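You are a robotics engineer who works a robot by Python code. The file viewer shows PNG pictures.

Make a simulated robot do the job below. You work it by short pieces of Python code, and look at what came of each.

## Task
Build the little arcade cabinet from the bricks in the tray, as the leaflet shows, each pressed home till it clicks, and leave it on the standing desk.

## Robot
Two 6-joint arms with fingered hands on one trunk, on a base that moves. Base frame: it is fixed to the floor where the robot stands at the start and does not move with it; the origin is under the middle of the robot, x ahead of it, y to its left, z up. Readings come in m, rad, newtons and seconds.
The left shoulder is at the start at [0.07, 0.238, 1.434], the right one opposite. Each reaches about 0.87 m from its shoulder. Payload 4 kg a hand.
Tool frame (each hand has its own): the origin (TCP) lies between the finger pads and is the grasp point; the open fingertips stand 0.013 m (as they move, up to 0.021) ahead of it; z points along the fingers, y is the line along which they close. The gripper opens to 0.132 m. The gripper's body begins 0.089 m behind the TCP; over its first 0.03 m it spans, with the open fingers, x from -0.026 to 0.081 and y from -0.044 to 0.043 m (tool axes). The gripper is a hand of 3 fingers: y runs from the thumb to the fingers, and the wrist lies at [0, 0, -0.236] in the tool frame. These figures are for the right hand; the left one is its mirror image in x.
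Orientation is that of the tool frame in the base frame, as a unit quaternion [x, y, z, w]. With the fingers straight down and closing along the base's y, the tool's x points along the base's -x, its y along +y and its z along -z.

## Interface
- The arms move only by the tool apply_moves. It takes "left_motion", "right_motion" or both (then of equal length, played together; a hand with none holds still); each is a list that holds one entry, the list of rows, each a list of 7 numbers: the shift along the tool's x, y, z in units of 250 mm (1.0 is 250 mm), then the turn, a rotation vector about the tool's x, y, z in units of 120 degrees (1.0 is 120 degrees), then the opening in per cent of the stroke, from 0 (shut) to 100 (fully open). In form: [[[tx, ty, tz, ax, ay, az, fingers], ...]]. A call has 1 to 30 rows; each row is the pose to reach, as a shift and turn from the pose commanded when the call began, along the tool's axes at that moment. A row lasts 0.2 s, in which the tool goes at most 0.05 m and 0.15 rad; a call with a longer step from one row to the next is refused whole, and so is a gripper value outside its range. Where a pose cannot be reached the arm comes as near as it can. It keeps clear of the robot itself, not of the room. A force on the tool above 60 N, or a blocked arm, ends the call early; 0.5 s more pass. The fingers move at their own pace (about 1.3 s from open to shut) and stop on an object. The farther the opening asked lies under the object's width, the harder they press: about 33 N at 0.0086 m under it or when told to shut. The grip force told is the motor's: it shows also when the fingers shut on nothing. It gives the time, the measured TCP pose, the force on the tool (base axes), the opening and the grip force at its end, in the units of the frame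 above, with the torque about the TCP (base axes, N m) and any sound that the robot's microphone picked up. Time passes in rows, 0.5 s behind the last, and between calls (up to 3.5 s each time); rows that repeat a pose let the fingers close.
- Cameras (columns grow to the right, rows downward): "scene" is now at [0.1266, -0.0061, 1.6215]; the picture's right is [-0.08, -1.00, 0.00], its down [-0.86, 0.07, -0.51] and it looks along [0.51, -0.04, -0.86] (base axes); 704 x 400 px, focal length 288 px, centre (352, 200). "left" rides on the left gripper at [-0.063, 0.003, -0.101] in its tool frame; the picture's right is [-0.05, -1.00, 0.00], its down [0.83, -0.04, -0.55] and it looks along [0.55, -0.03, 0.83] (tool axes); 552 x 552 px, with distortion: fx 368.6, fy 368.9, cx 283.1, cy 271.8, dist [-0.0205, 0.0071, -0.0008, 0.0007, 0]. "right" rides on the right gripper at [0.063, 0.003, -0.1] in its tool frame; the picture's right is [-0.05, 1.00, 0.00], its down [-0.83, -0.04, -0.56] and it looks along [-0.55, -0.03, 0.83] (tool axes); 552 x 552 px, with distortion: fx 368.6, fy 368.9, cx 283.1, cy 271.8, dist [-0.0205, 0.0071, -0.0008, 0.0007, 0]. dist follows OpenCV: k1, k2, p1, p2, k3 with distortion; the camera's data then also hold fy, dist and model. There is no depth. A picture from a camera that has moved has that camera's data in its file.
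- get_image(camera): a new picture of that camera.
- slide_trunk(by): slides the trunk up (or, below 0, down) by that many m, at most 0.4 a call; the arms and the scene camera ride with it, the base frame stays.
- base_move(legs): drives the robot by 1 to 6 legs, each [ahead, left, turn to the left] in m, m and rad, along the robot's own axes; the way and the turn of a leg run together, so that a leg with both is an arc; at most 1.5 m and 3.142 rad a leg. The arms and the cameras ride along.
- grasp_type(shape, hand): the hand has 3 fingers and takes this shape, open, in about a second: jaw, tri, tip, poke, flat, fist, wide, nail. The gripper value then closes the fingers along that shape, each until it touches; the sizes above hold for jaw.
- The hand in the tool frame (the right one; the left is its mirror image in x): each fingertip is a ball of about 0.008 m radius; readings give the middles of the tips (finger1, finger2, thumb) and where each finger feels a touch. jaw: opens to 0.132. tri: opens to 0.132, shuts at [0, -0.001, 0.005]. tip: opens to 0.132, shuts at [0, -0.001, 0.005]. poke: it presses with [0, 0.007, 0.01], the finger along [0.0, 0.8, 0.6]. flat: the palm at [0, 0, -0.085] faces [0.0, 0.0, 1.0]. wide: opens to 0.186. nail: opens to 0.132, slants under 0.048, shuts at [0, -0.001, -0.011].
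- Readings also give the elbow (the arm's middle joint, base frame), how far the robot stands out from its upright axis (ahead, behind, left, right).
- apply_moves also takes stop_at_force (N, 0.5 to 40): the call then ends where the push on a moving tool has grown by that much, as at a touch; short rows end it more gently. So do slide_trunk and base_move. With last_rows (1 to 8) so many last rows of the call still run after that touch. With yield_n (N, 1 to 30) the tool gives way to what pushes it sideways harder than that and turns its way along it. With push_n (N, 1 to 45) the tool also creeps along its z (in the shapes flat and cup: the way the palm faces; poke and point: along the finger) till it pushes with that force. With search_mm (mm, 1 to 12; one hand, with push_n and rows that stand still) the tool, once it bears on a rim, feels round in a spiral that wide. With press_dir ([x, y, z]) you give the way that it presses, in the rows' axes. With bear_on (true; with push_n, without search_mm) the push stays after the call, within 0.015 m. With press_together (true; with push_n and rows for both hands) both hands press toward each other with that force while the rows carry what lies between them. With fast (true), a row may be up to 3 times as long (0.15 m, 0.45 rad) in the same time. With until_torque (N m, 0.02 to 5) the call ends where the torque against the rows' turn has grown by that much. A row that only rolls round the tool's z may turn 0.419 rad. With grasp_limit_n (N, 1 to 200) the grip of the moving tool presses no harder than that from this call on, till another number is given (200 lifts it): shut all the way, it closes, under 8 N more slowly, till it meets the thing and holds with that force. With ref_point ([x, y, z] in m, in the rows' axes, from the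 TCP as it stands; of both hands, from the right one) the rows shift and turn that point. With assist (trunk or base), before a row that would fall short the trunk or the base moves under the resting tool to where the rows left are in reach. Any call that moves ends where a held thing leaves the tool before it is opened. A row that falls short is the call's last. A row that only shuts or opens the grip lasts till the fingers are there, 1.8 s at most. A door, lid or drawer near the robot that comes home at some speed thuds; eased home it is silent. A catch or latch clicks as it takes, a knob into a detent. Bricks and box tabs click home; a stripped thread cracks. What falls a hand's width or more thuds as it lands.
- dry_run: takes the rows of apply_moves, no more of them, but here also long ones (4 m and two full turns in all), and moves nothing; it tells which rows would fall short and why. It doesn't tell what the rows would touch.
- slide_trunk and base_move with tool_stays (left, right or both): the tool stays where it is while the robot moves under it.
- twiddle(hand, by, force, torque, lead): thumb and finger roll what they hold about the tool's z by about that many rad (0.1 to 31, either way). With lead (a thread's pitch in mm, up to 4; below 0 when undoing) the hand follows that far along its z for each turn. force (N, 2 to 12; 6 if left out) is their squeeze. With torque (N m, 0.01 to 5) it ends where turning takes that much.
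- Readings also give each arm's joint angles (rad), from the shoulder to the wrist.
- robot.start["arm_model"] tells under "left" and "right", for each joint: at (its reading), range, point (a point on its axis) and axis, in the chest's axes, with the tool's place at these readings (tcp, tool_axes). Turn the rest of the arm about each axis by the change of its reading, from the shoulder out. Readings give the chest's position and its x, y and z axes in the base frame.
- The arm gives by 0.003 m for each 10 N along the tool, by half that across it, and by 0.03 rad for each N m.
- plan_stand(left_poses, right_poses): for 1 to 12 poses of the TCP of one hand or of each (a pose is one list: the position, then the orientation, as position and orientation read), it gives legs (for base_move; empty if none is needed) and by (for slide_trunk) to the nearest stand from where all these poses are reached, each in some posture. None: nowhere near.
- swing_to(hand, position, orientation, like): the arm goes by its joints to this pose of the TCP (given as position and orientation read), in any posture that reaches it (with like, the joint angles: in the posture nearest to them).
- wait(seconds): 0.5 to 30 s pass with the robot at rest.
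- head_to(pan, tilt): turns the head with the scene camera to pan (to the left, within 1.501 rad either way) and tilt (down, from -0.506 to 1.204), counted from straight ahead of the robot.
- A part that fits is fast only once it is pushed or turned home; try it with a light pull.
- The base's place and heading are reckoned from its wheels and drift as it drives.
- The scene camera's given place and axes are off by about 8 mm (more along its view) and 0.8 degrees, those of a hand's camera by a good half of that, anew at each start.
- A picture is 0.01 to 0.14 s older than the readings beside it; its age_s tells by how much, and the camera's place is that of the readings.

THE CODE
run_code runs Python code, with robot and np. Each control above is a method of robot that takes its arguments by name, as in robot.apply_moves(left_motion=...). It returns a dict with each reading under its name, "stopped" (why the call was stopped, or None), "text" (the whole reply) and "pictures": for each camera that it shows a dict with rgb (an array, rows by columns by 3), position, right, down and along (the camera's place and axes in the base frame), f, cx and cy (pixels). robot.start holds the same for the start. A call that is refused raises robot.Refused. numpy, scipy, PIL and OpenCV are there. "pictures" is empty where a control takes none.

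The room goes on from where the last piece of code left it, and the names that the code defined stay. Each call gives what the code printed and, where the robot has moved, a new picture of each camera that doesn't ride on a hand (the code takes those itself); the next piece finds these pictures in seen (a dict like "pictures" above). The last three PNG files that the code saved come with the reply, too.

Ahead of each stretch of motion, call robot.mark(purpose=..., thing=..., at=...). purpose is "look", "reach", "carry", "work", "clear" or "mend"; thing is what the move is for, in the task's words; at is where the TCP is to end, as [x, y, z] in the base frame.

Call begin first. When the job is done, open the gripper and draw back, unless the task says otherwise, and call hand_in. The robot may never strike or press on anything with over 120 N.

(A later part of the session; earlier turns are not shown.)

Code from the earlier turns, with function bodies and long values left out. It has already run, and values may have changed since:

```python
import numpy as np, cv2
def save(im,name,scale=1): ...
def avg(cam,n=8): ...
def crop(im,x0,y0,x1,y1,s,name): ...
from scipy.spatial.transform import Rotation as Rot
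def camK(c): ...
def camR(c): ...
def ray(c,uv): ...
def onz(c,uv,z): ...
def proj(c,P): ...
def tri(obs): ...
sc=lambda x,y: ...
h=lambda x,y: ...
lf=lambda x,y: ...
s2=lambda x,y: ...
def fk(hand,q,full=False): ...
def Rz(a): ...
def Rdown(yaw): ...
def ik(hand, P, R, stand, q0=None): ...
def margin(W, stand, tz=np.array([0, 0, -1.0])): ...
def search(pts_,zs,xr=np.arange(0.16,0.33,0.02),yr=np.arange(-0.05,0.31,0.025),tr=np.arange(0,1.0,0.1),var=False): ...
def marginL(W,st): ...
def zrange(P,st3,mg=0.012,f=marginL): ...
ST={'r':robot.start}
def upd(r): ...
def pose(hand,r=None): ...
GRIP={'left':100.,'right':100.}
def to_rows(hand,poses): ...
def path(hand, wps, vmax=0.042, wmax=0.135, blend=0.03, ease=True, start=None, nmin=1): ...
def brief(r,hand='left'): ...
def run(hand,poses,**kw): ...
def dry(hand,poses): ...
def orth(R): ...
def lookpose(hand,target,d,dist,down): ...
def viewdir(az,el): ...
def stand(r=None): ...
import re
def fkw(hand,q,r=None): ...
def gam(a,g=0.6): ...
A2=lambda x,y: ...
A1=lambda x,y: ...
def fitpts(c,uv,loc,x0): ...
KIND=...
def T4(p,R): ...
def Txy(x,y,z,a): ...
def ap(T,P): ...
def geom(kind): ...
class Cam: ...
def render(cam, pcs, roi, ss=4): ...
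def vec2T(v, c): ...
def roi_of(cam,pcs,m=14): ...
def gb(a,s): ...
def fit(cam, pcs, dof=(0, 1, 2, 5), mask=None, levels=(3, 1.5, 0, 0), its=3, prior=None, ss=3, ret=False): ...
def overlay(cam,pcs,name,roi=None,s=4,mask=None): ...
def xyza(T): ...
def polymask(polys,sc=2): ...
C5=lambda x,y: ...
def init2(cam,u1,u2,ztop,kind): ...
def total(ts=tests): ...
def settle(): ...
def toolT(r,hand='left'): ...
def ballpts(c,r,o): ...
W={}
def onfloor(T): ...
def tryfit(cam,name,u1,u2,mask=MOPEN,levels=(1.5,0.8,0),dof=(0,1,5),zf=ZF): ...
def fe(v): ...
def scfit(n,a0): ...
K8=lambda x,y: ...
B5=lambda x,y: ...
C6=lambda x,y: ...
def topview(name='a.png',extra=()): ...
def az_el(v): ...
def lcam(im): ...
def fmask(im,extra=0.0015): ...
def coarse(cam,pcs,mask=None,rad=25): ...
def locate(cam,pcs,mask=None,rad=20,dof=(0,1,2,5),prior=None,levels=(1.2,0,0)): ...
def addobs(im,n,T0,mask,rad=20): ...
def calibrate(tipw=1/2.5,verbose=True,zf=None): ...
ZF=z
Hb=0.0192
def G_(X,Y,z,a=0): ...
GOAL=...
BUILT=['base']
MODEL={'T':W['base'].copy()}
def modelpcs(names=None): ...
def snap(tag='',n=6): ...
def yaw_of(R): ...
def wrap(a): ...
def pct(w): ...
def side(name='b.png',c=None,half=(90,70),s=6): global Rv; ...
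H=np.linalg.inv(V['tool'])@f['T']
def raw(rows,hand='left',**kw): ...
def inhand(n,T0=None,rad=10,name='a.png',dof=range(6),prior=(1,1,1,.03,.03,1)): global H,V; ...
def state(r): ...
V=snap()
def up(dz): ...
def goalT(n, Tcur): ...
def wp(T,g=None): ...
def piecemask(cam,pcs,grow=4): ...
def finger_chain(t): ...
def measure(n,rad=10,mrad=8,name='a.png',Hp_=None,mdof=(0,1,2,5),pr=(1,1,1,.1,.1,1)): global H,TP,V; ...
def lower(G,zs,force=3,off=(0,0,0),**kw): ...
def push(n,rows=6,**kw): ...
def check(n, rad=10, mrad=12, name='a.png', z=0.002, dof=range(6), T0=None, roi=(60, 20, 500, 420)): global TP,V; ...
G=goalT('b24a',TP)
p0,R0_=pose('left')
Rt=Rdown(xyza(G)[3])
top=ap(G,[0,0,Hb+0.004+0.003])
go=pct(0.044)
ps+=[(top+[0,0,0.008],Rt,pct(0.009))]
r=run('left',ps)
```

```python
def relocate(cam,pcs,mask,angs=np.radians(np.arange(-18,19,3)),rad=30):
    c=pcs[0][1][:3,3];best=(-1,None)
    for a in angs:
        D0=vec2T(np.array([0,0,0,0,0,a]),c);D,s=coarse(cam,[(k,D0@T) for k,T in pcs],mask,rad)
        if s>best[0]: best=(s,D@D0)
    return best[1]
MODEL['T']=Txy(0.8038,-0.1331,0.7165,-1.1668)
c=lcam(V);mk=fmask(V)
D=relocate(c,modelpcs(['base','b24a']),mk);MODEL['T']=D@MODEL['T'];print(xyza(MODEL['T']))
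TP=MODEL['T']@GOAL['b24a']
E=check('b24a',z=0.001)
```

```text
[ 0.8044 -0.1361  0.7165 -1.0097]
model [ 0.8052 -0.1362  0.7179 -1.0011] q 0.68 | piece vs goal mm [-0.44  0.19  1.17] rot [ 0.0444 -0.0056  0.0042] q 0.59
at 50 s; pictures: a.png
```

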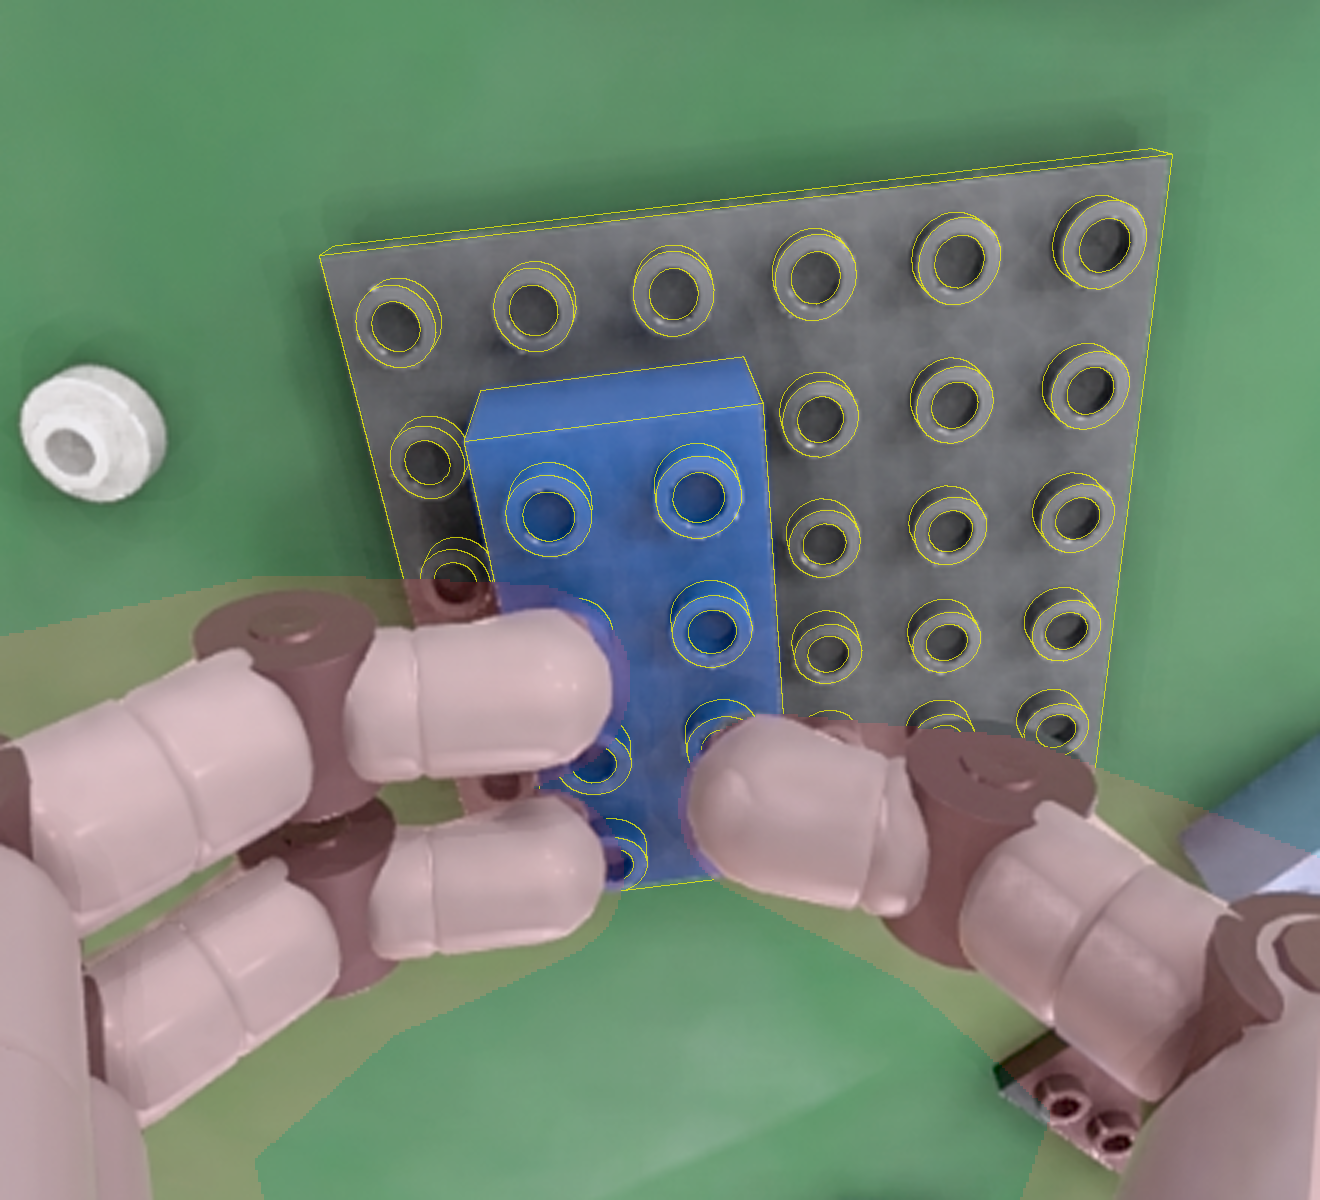

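```python
G=goalT('b24a',TP);Rt=Rdown(xyza(G)[3]);top=ap(G,[0,0.0008,Hb+0.004+0.003])
robot.mark(purpose='work',thing='blue 2x4 brick (step 2)',at=[float(x) for x in top-[0,0,0.004]])
r=run('left',path('left',[(top,Rt,GRIP['left'])],vmax=0.01,wmax=0.1))
r=push(20,rows=8);print(r['text'])
E=check('b24a',z=0.0005);side()
```

```text
t 51.4 stop None p [ 0.8193 -0.1285  0.7478] q [ 0.479  0.878  0.    -0.002] F [-0.3, -0.3, -0.6] w 0.01 gf 0.0 chest z 1.273
   > left joints allow a turn about the tool's z of: [3.84, -2.094]
t 53.2 stop None p [ 0.8217 -0.1288  0.7387] q [0.48  0.877 0.002 0.004] F [0.4, 2.4, 19.8] w 0.0115 gf 5.2 chest z 1.2744
   > left_mean force: [0.15, 1.43, 12.1]
   > left_touch: [[-0.0091, 0.0089, -0.0062], [0.0109, 0.0104, -0.0068], [-0.0026, -0.0111, -0.0072]]
   > right_mean force: [0.08, 0.2, -0.35]
   > left joints allow a turn about the tool's z of: [3.84, -2.094]
   > heard: click
   tips [[-0.0115, 0.0124, -0.0127], [0.0126, 0.012, -0.0124], [0.0003, -0.0109, -0.0148]]
  t 53.2 F [0.4, 2.4, 19.8] w 0.0115 gf 5.2 tips [[-11.5, 12.4, -12.7], [12.6, 12.0, -12.4], [0.3, -10.9, -14.8]] touch [[-0.0091, 0.0089, -0.0062], [0.0109, 0.0104, -0.0068], [-0.0026, -0.0111, -0.0072]]
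time: 53.2
left_position: [0.8217, -0.1288, 0.7387]
left_orientation: [0.48, 0.877, 0.002, 0.004]
left_ft_force: [0.4, 2.4, 19.8]
left_mean force: [0.15, 1.43, 12.1]
left_wrist_torque: [-0.05, -0.01, 0.0]
left_gripper_width: 0.0115
left_grasp_force: 5.2
left_shape: nail
left_fingertips: [[-0.0115, 0.0124, -0.0127], [0.0126, 0.012, -0.0124], [0.0003, -0.0109, -0.0148]]
left_touch: [[-0.0091, 0.0089, -0.0062], [0.0109, 0.0104, -0.0068], [-0.0026, -0.0111, -0.0072]]
left_joint angles: [0.12, 0.208, 0.0, 1.567, 0.202, -1.681, 0.838]
left_elbow: [0.5115, -0.0505, 0.9681]
right_position: [0.7522, -0.467, 0.8368]
right_orientation: [-0.529, 0.764, 0.192, 0.315]
right_ft_force: [-0.6, 0.3, 0.3]
right_mean force: [0.08, 0.2, -0.35]
right_wrist_torque: [-0.02, 0.02, 0.01]
right_gripper_width: 0.1317
right_grasp_force: 0.0
right_shape: jaw
right_fingertips: [[0.0113, 0.0734, 0.0052], [-0.0117, 0.0741, 0.0043], [-0.0002, -0.0747, 0.0042]]
right_joint angles: [0.136, -0.138, 0.0, 1.674, 0.611, -1.656, -2.941]
right_elbow: [0.3843, -0.5281, 0.9648]
left joints allow a turn about the tool's z of: [3.84, -2.094]
trunk travel left (down, up): [-0.72, 0.22]
robot x, y, heading: [0.3021, -0.3043, -0.272]
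stands out: [0.566, 0.255, 0.374, 0.3]
chest position: [0.2986, -0.308, 1.2744]
chest axes: [[0.9635, -0.2678, -0.0001], [0.2678, 0.9635, 0.0004], [0.0, -0.0004, 1.0]]
head pan, tilt: [-0.08, 1.033]
heard: click
model [ 0.805  -0.1367  0.7183 -1.0031] q 0.66 | piece vs goal mm [-0.57  0.22 -0.22] rot [0.0125 0.0146 0.0006] q 0.47
at 53 s; pictures: scene, a.png, b.png
```

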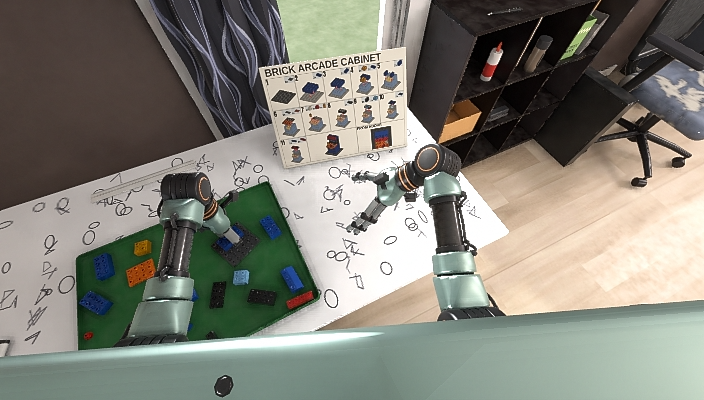

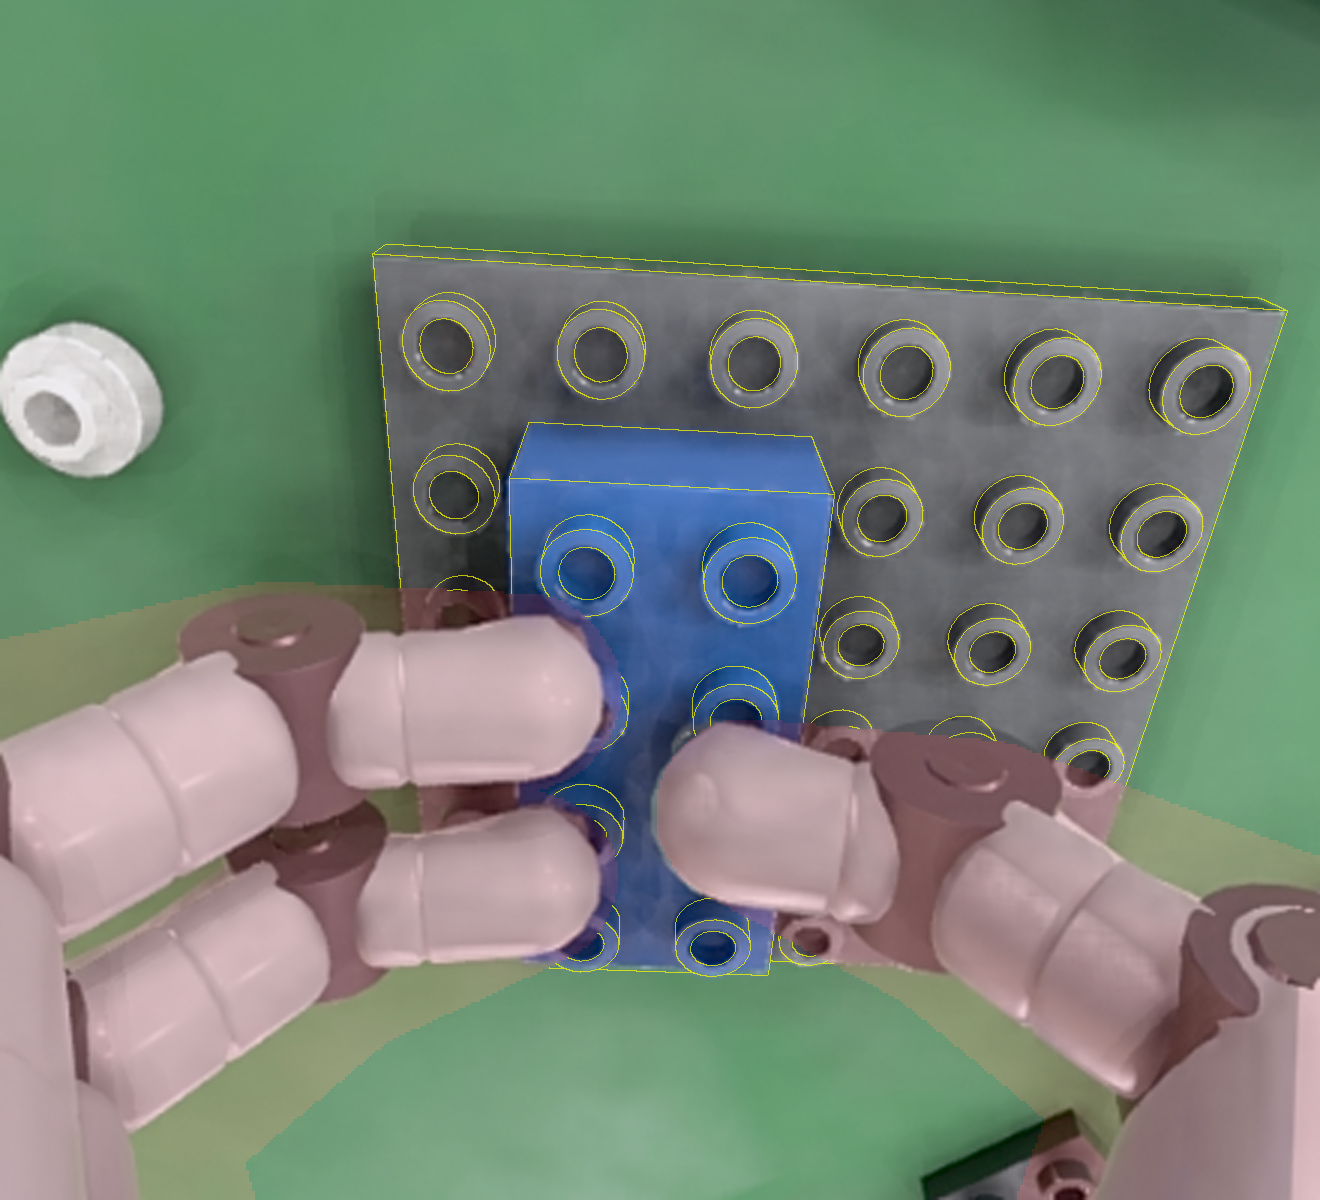

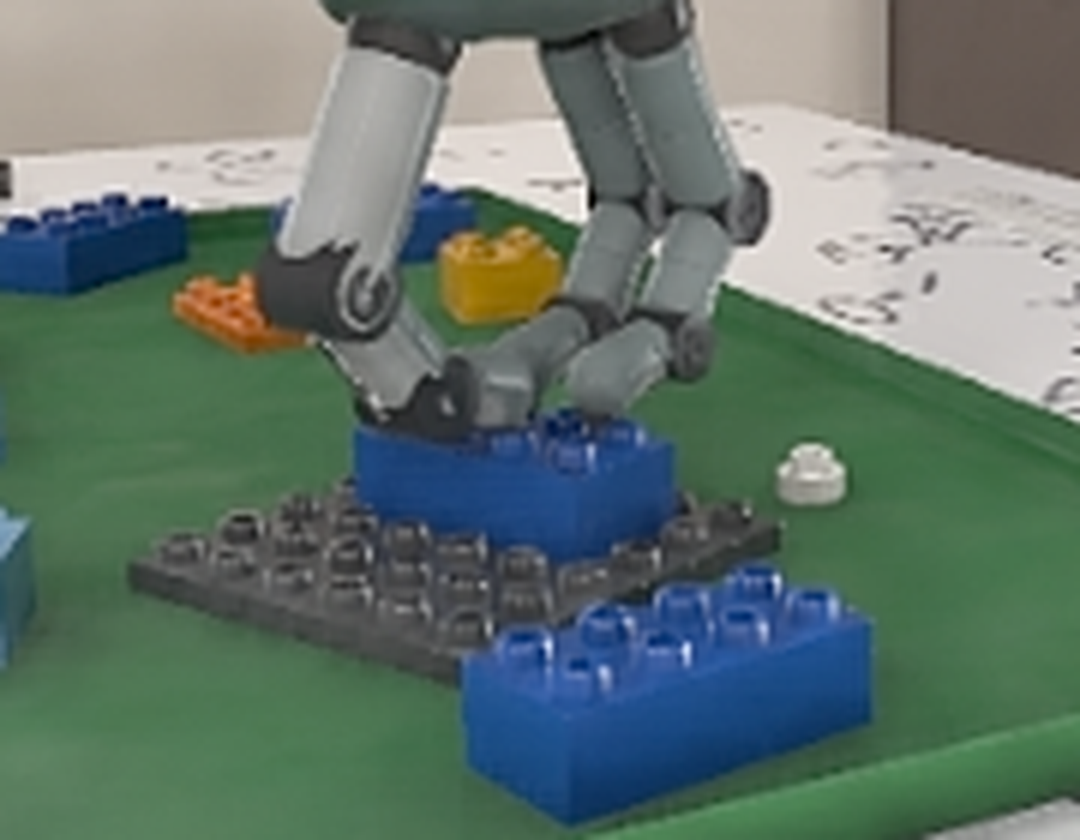

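```python
BUILT.append('b24a')
def cmdpose():
    # the commanded pose differs from the measured one under load
    t=robot.dry_run(left_motion=[[[0.,0.,0.,0.,0.,0.,float(GRIP['left'])]]])['text']
    tp=np.array(eval(re.search(r'left fingertips[^:]*: (\[\[.*\]\])',t).group(1)))
    p,R=pose('left');d=(tp-(np.array(ST['r']['left_fingertips'])@R.T+p)).mean(0);return d
def sync():
    d=cmdpose();print('commanded - measured',d);p,R=pose('left')
    if np.linalg.norm(d)>0.002:
        r=dict(ST['r']);r['left_position']=list(p+d);ST['r']=r
    return p,R
def npct(w): return (w-0.0015)/0.122*100
p0,R0_=sync()
a=xyza(W['b24b']);yaw=a[3]+np.pi/2;print(yaw)
pre=np.array([a[0],a[1],ZF+0.05])
GRIP['left']=GRIP['left']
g0=GRIP['left']
ps=path('left',[(p0+[0,0,0.012],R0_,g0),(p0+[0,-0.02,0.03],R0_,30),(pre,Rdown(yaw),npct(0.074))],vmax=0.03,blend=0.012)
print(dry('left',ps))
robot.mark(purpose='reach',thing='blue 2x4 brick (step 2)',at=[float(x) for x in pre])
r=run('left',ps);state(r)
T=inhand('b24b',rad=14,dof=(0,1,2,5));side()
```

```text
commanded - measured [-0.0004 -0.0005 -0.0118]
-1.268572258946588
every row is in reach
left fingertips at the last pose, as now bent (base frame): [[0.834, -0.245, 0.779], [0.825, -0.223, 0.78], [0.808, -0.241, 0.782]]
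t 55.2 stop None p [ 0.8179 -0.2387  0.7679] q [ 0.59   0.808  0.    -0.005] F [-0.2, -0.5, -1.1] w 0.0854 gf 0.0 chest z 1.2742
   > left joints allow a turn about the tool's z of: [3.491, -2.269]
  t 55.2 F [-0.2, -0.5, -1.1] w 0.0854 gf 0.0 tips [[-12.5, 47.5, 4.1], [12.8, 47.1, 4.7], [-0.1, -49.0, 5.0]] touch None
in tool [-0.0006  0.0006  0.0515] tilt [ 0.0055 -0.0072] yaw -1.5738 world [ 0.817  -0.2373  0.7175 -2.8373] q 0.73
at 55 s; pictures: scene, a.png, b.png
```

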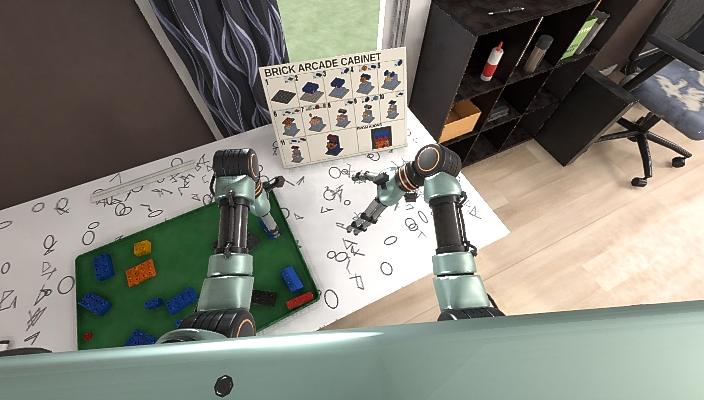

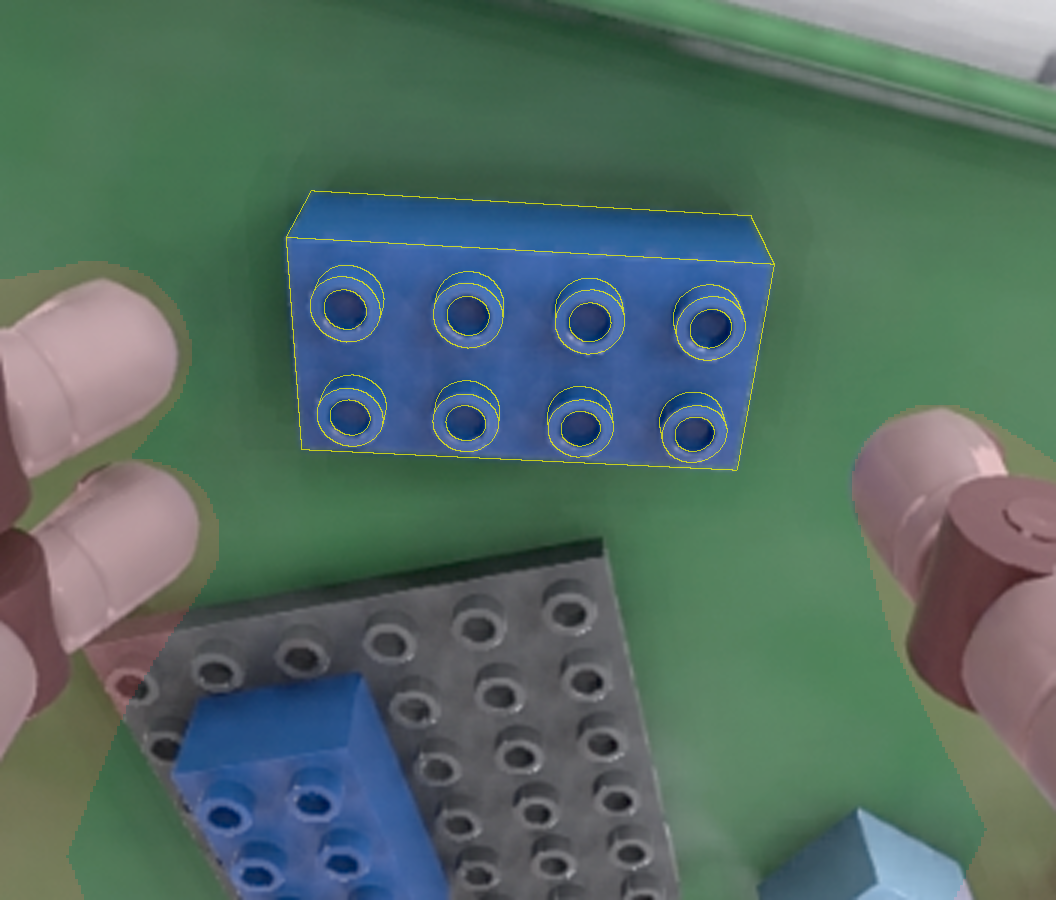

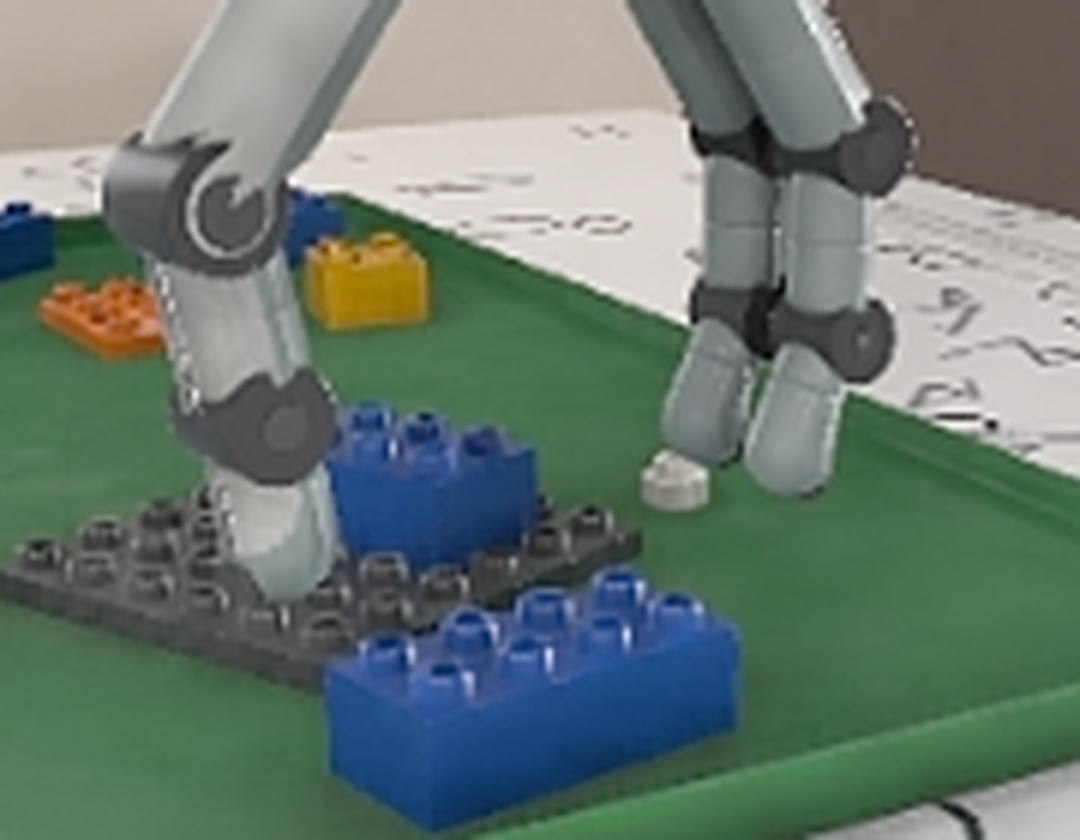

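```python
W['b24b']=T;a=xyza(T);Rg=Rdown(a[3]+np.pi/2)
pg=a[:3]+Rg@np.array([-0.002,0.0007,0])+[0,0,0.0155]
g=pct(0.072)
ps=path('left',[(pg+[0,0,0.015],Rg,g),(pg,Rg,g)],vmax=0.018,blend=0.008)
robot.mark(purpose='reach',thing='blue 2x4 brick (step 2)',at=[float(x) for x in pg])
r=run('left',ps);state(r)
T=inhand('b24b',rad=10,dof=(0,1,2,5));side()
```

```text
t 56.5 stop None p [ 0.8206 -0.2384  0.7303] q [ 0.59   0.808  0.001 -0.002] F [-0.4, -0.2, -0.7] w 0.0726 gf 0.1 chest z 1.2742
   > left joints allow a turn about the tool's z of: [3.491, -2.269]
  t 56.5 F [-0.4, -0.2, -0.7] w 0.0726 gf 0.1 tips [[-11.7, 43.9, 5.2], [11.7, 43.7, 4.5], [-0.2, -45.0, 4.1]] touch None
in tool [ 0.0012 -0.0008  0.0143] tilt [ 0.0013 -0.0014] yaw -1.5737 world [ 0.8166 -0.2384  0.7163 -2.8364] q 0.62
at 57 s; pictures: scene, a.png, b.png
```

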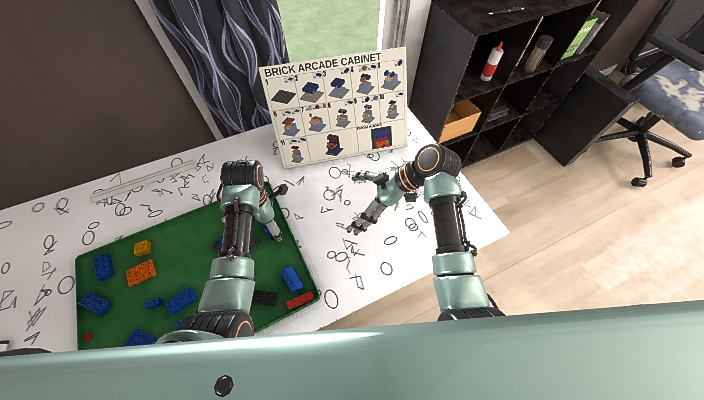

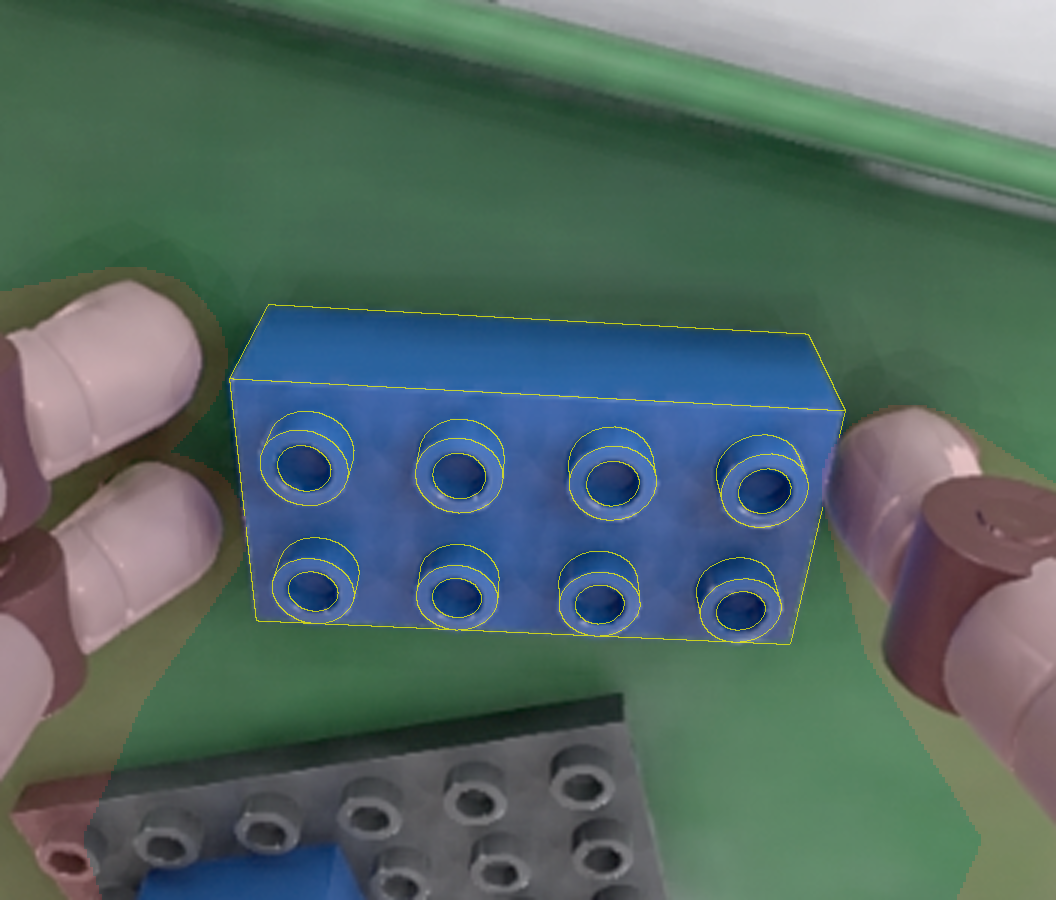

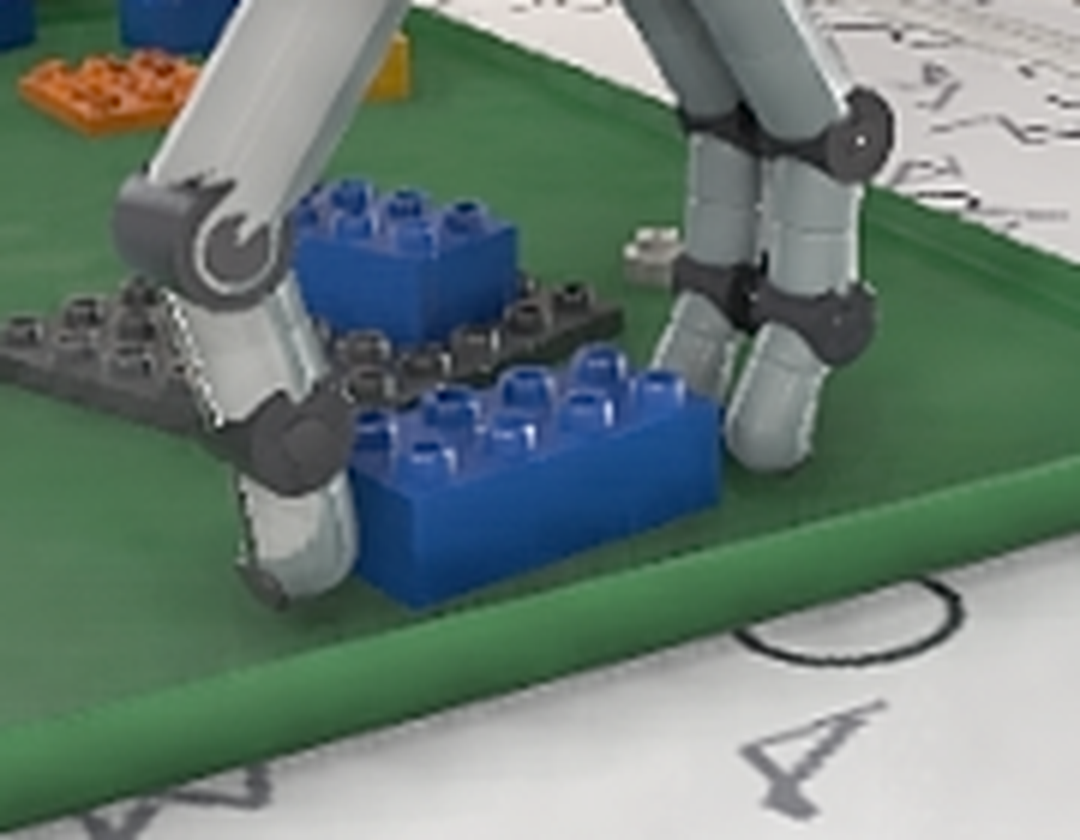

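```python
r=raw([(0,0,0,0,0,0,0)],grasp_limit_n=5);state(r)
T=inhand('b24b',T,rad=12);side()
```

```text
t 57.8 stop None p [ 0.819  -0.2406  0.7318] q [ 0.59   0.808  0.    -0.001] F [-0.3, 1.2, 2.1] w 0.0509 gf 4.9 chest z 1.2742
   > left_mean force: [-0.14, 0.36, 1.45]
   > right_mean force: [-0.07, -0.08, 0.12]
   > left joints allow a turn about the tool's z of: [3.491, -2.269]
   tips [[-0.0127, 0.0322, -0.0104], [0.0122, 0.0311, -0.0104], [0.0004, -0.0381, -0.0096]]
  t 57.8 F [-0.3, 1.2, 2.1] w 0.0509 gf 4.9 tips [[-12.7, 32.2, -10.4], [12.2, 31.1, -10.4], [0.4, -38.1, -9.6]] touch None
in tool [ 0.0016 -0.0026  0.0159] tilt [-0.0145 -0.0028] yaw -1.5599 world [ 0.8142 -0.2385  0.7167 -2.823 ] q 0.61
at 58 s; pictures: scene, a.png, b.png
```

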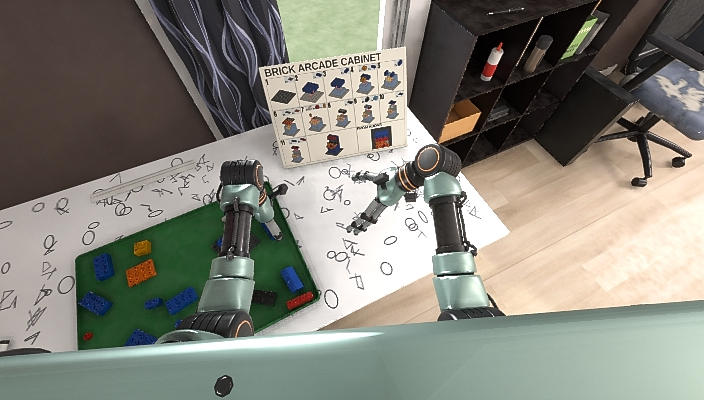

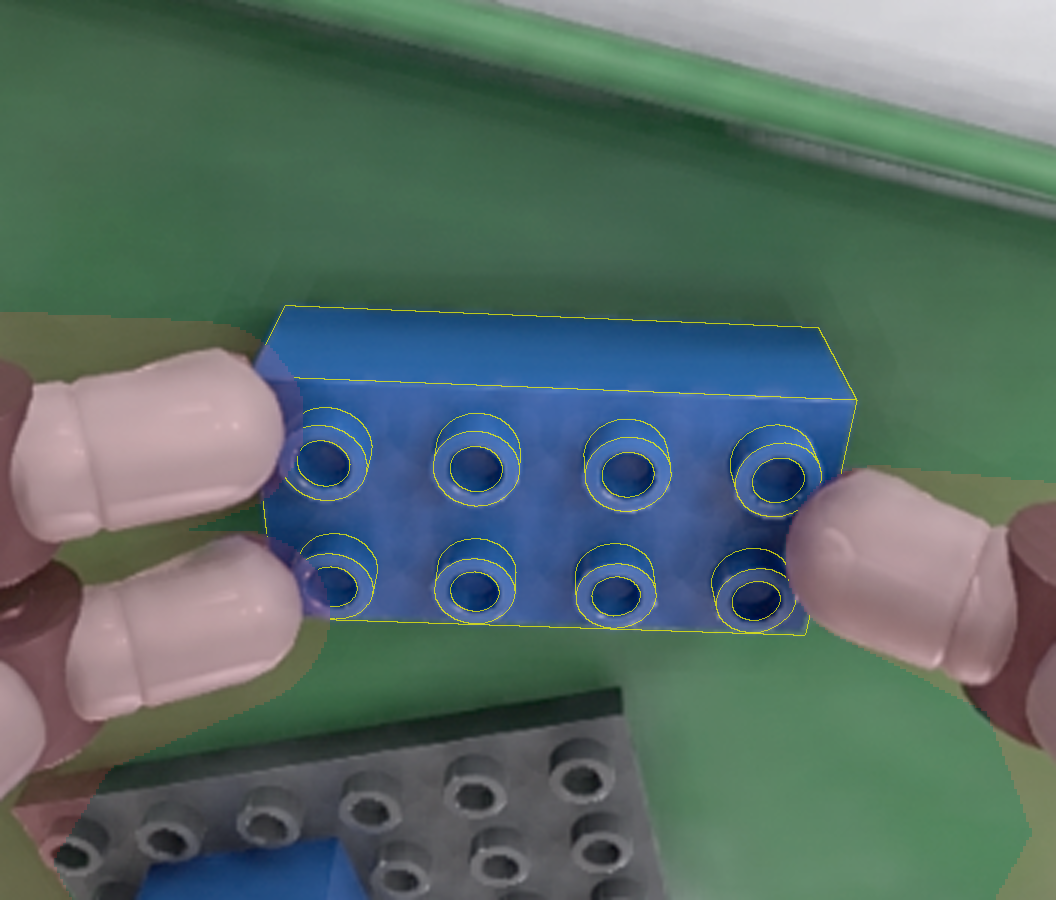

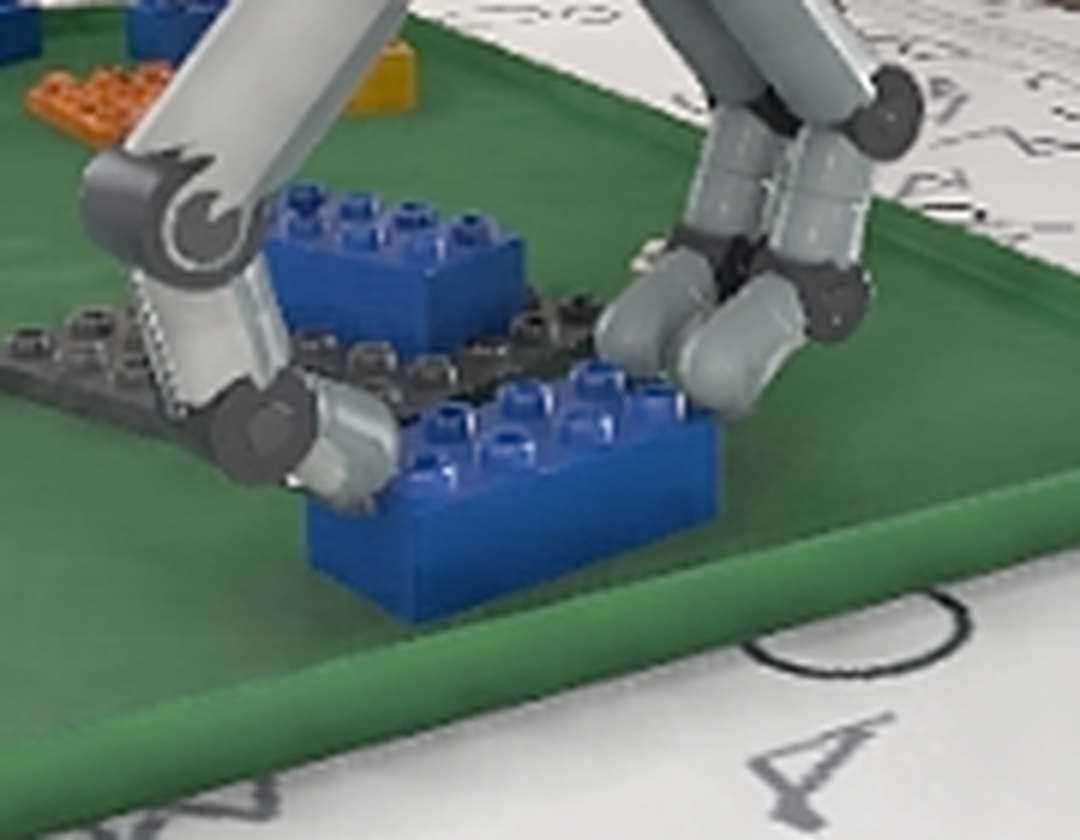

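```python
robot.mark(purpose='carry',thing='blue 2x4 brick (step 2)',at=[0.819,-0.240,0.744])
Hprev=H.copy()
r=raw([(0,0,-0.004,0,0,0,0),(0,0,-0.012,0,0,0,0)]);state(r)
V=snap();T=inhand('b24b',V['tool']@Hprev,rad=14,prior=(1,1,1,.1,.1,1));side()
```

```text
t 58.9 stop stopped in row 2 (left hand): the held thing left the tool; the commanded pose is now the measured one p [ 0.8207 -0.2393  0.7414] q [ 0.59   0.808  0.001 -0.001] F [0.4, -0.5, 0.2] w 0.0304 gf 0.0 chest z 1.2742
   > left joints allow a turn about the tool's z of: [3.491, -2.269]
   > stopped in row 2 (left hand): the held thing left the tool; the commanded pose is now the measured one
   tips [[-0.0122, 0.0206, -0.0116], [0.0118, 0.0215, -0.0106], [0.0001, -0.024, -0.0121]]
  t 58.9 F [0.4, -0.5, 0.2] w 0.0304 gf 0.0 tips [[-12.2, 20.6, -11.6], [11.8, 21.5, -10.6], [0.1, -24.0, -12.1]] touch None
in tool [-0.0028  0.0029  0.017 ] tilt [-0.0177 -0.0329] yaw -1.5462 world [ 0.8222 -0.2404  0.7231 -2.8098] q -0.09
at 60 s; pictures: scene, a.png, b.png
```

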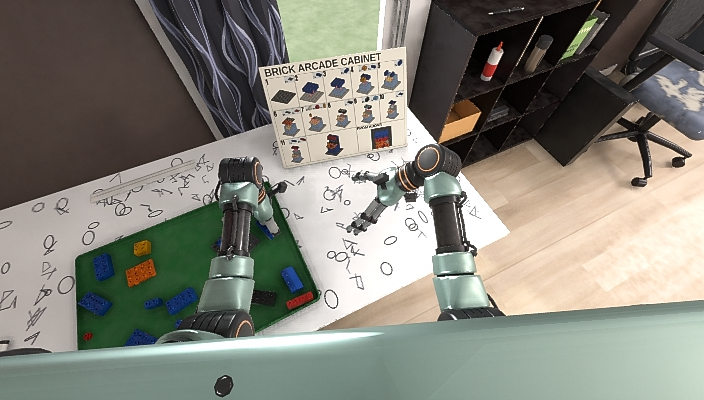

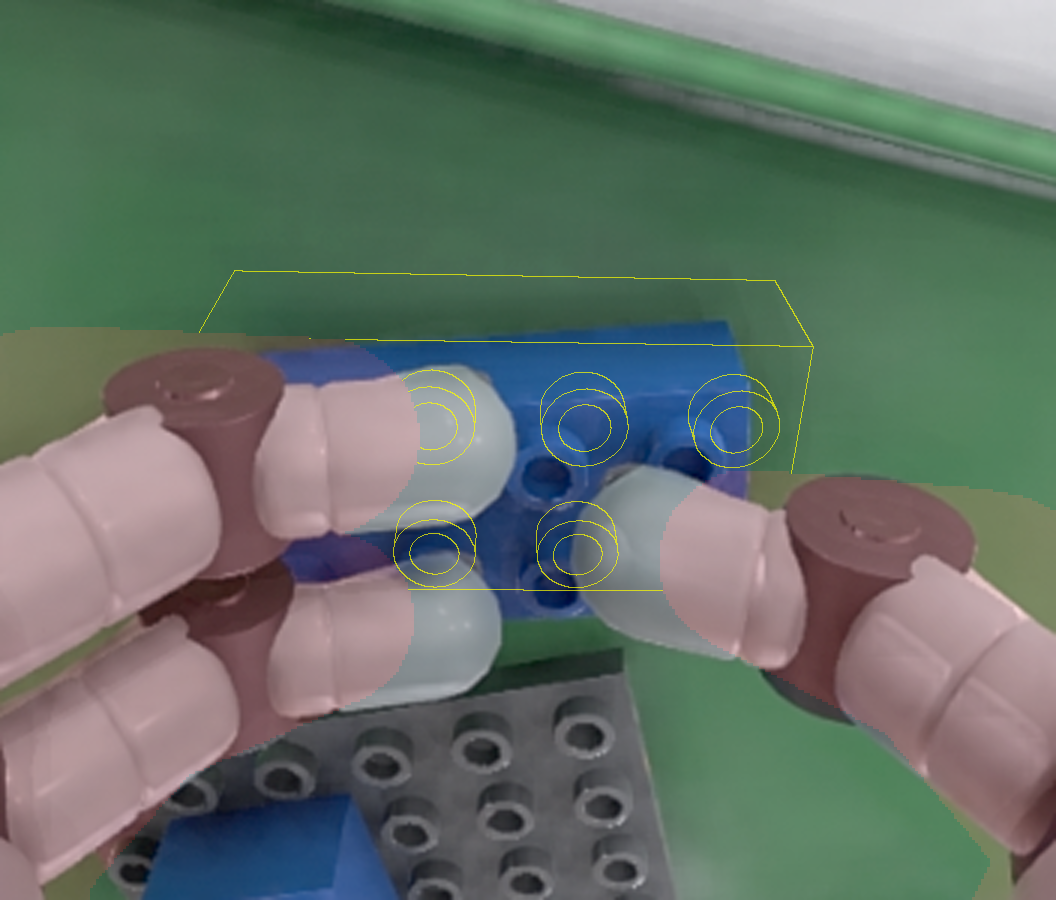

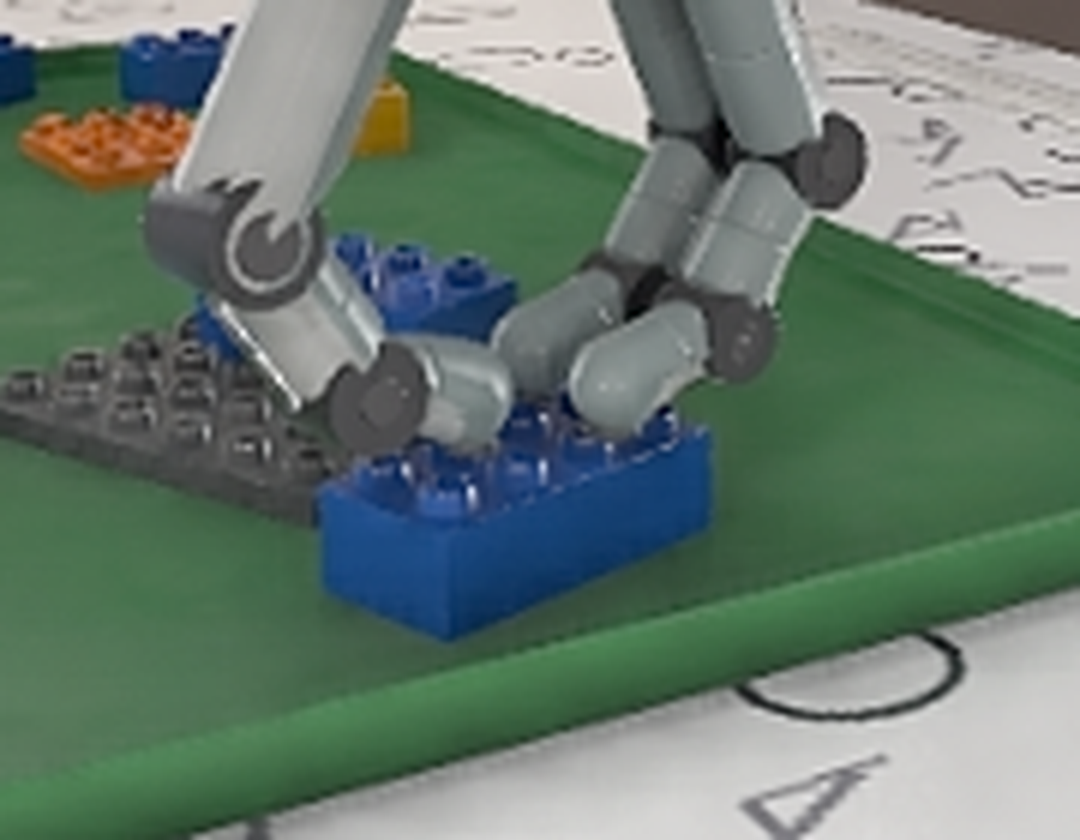

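```python
robot.mark(purpose='mend',thing='blue 2x4 brick (step 2)',at=[0.82,-0.239,0.749])
g=pct(0.062)
r=raw([(0,0,-0.005,0,0,0,pct(0.03)),(0,0,-0.008,0,0,0,g),(0,0,-0.008,0,0,0,g),(0,0,-0.008,0,0,0,g)]);state(r)
V=snap();c=lcam(V);D=relocate(c,[('b24',W['b24b'])],fmask(V),np.radians(np.arange(-12,13,3)),30)
T=inhand('b24b',D@W['b24b'],rad=6,dof=(0,1,2,5));side()
```

```text
t 61.1 stop None p [ 0.8202 -0.2394  0.749 ] q [ 0.59   0.808  0.001 -0.001] F [-0.9, 0.0, 0.1] w 0.0599 gf 0.1 chest z 1.2742
   > left_mean force: [0.02, -0.19, 0.31]
   > right_mean force: [-0.25, 0.21, -0.09]
   > left joints allow a turn about the tool's z of: [3.491, -2.269]
   tips [[-0.0121, 0.0387, -0.0013], [0.0119, 0.0385, -0.0021], [-0.0003, -0.0399, -0.0017]]
  t 61.1 F [-0.9, 0.0, 0.1] w 0.0599 gf 0.1 tips [[-12.1, 38.7, -1.3], [11.9, 38.5, -2.1], [-0.3, -39.9, -1.7]] touch None
in tool [0.0086 0.005  0.0324] tilt [ 0.0008 -0.0013] yaw -1.4385 world [ 0.8206 -0.2294  0.7165 -2.7014] q 0.71
at 61 s; pictures: scene, a.png, b.png
```

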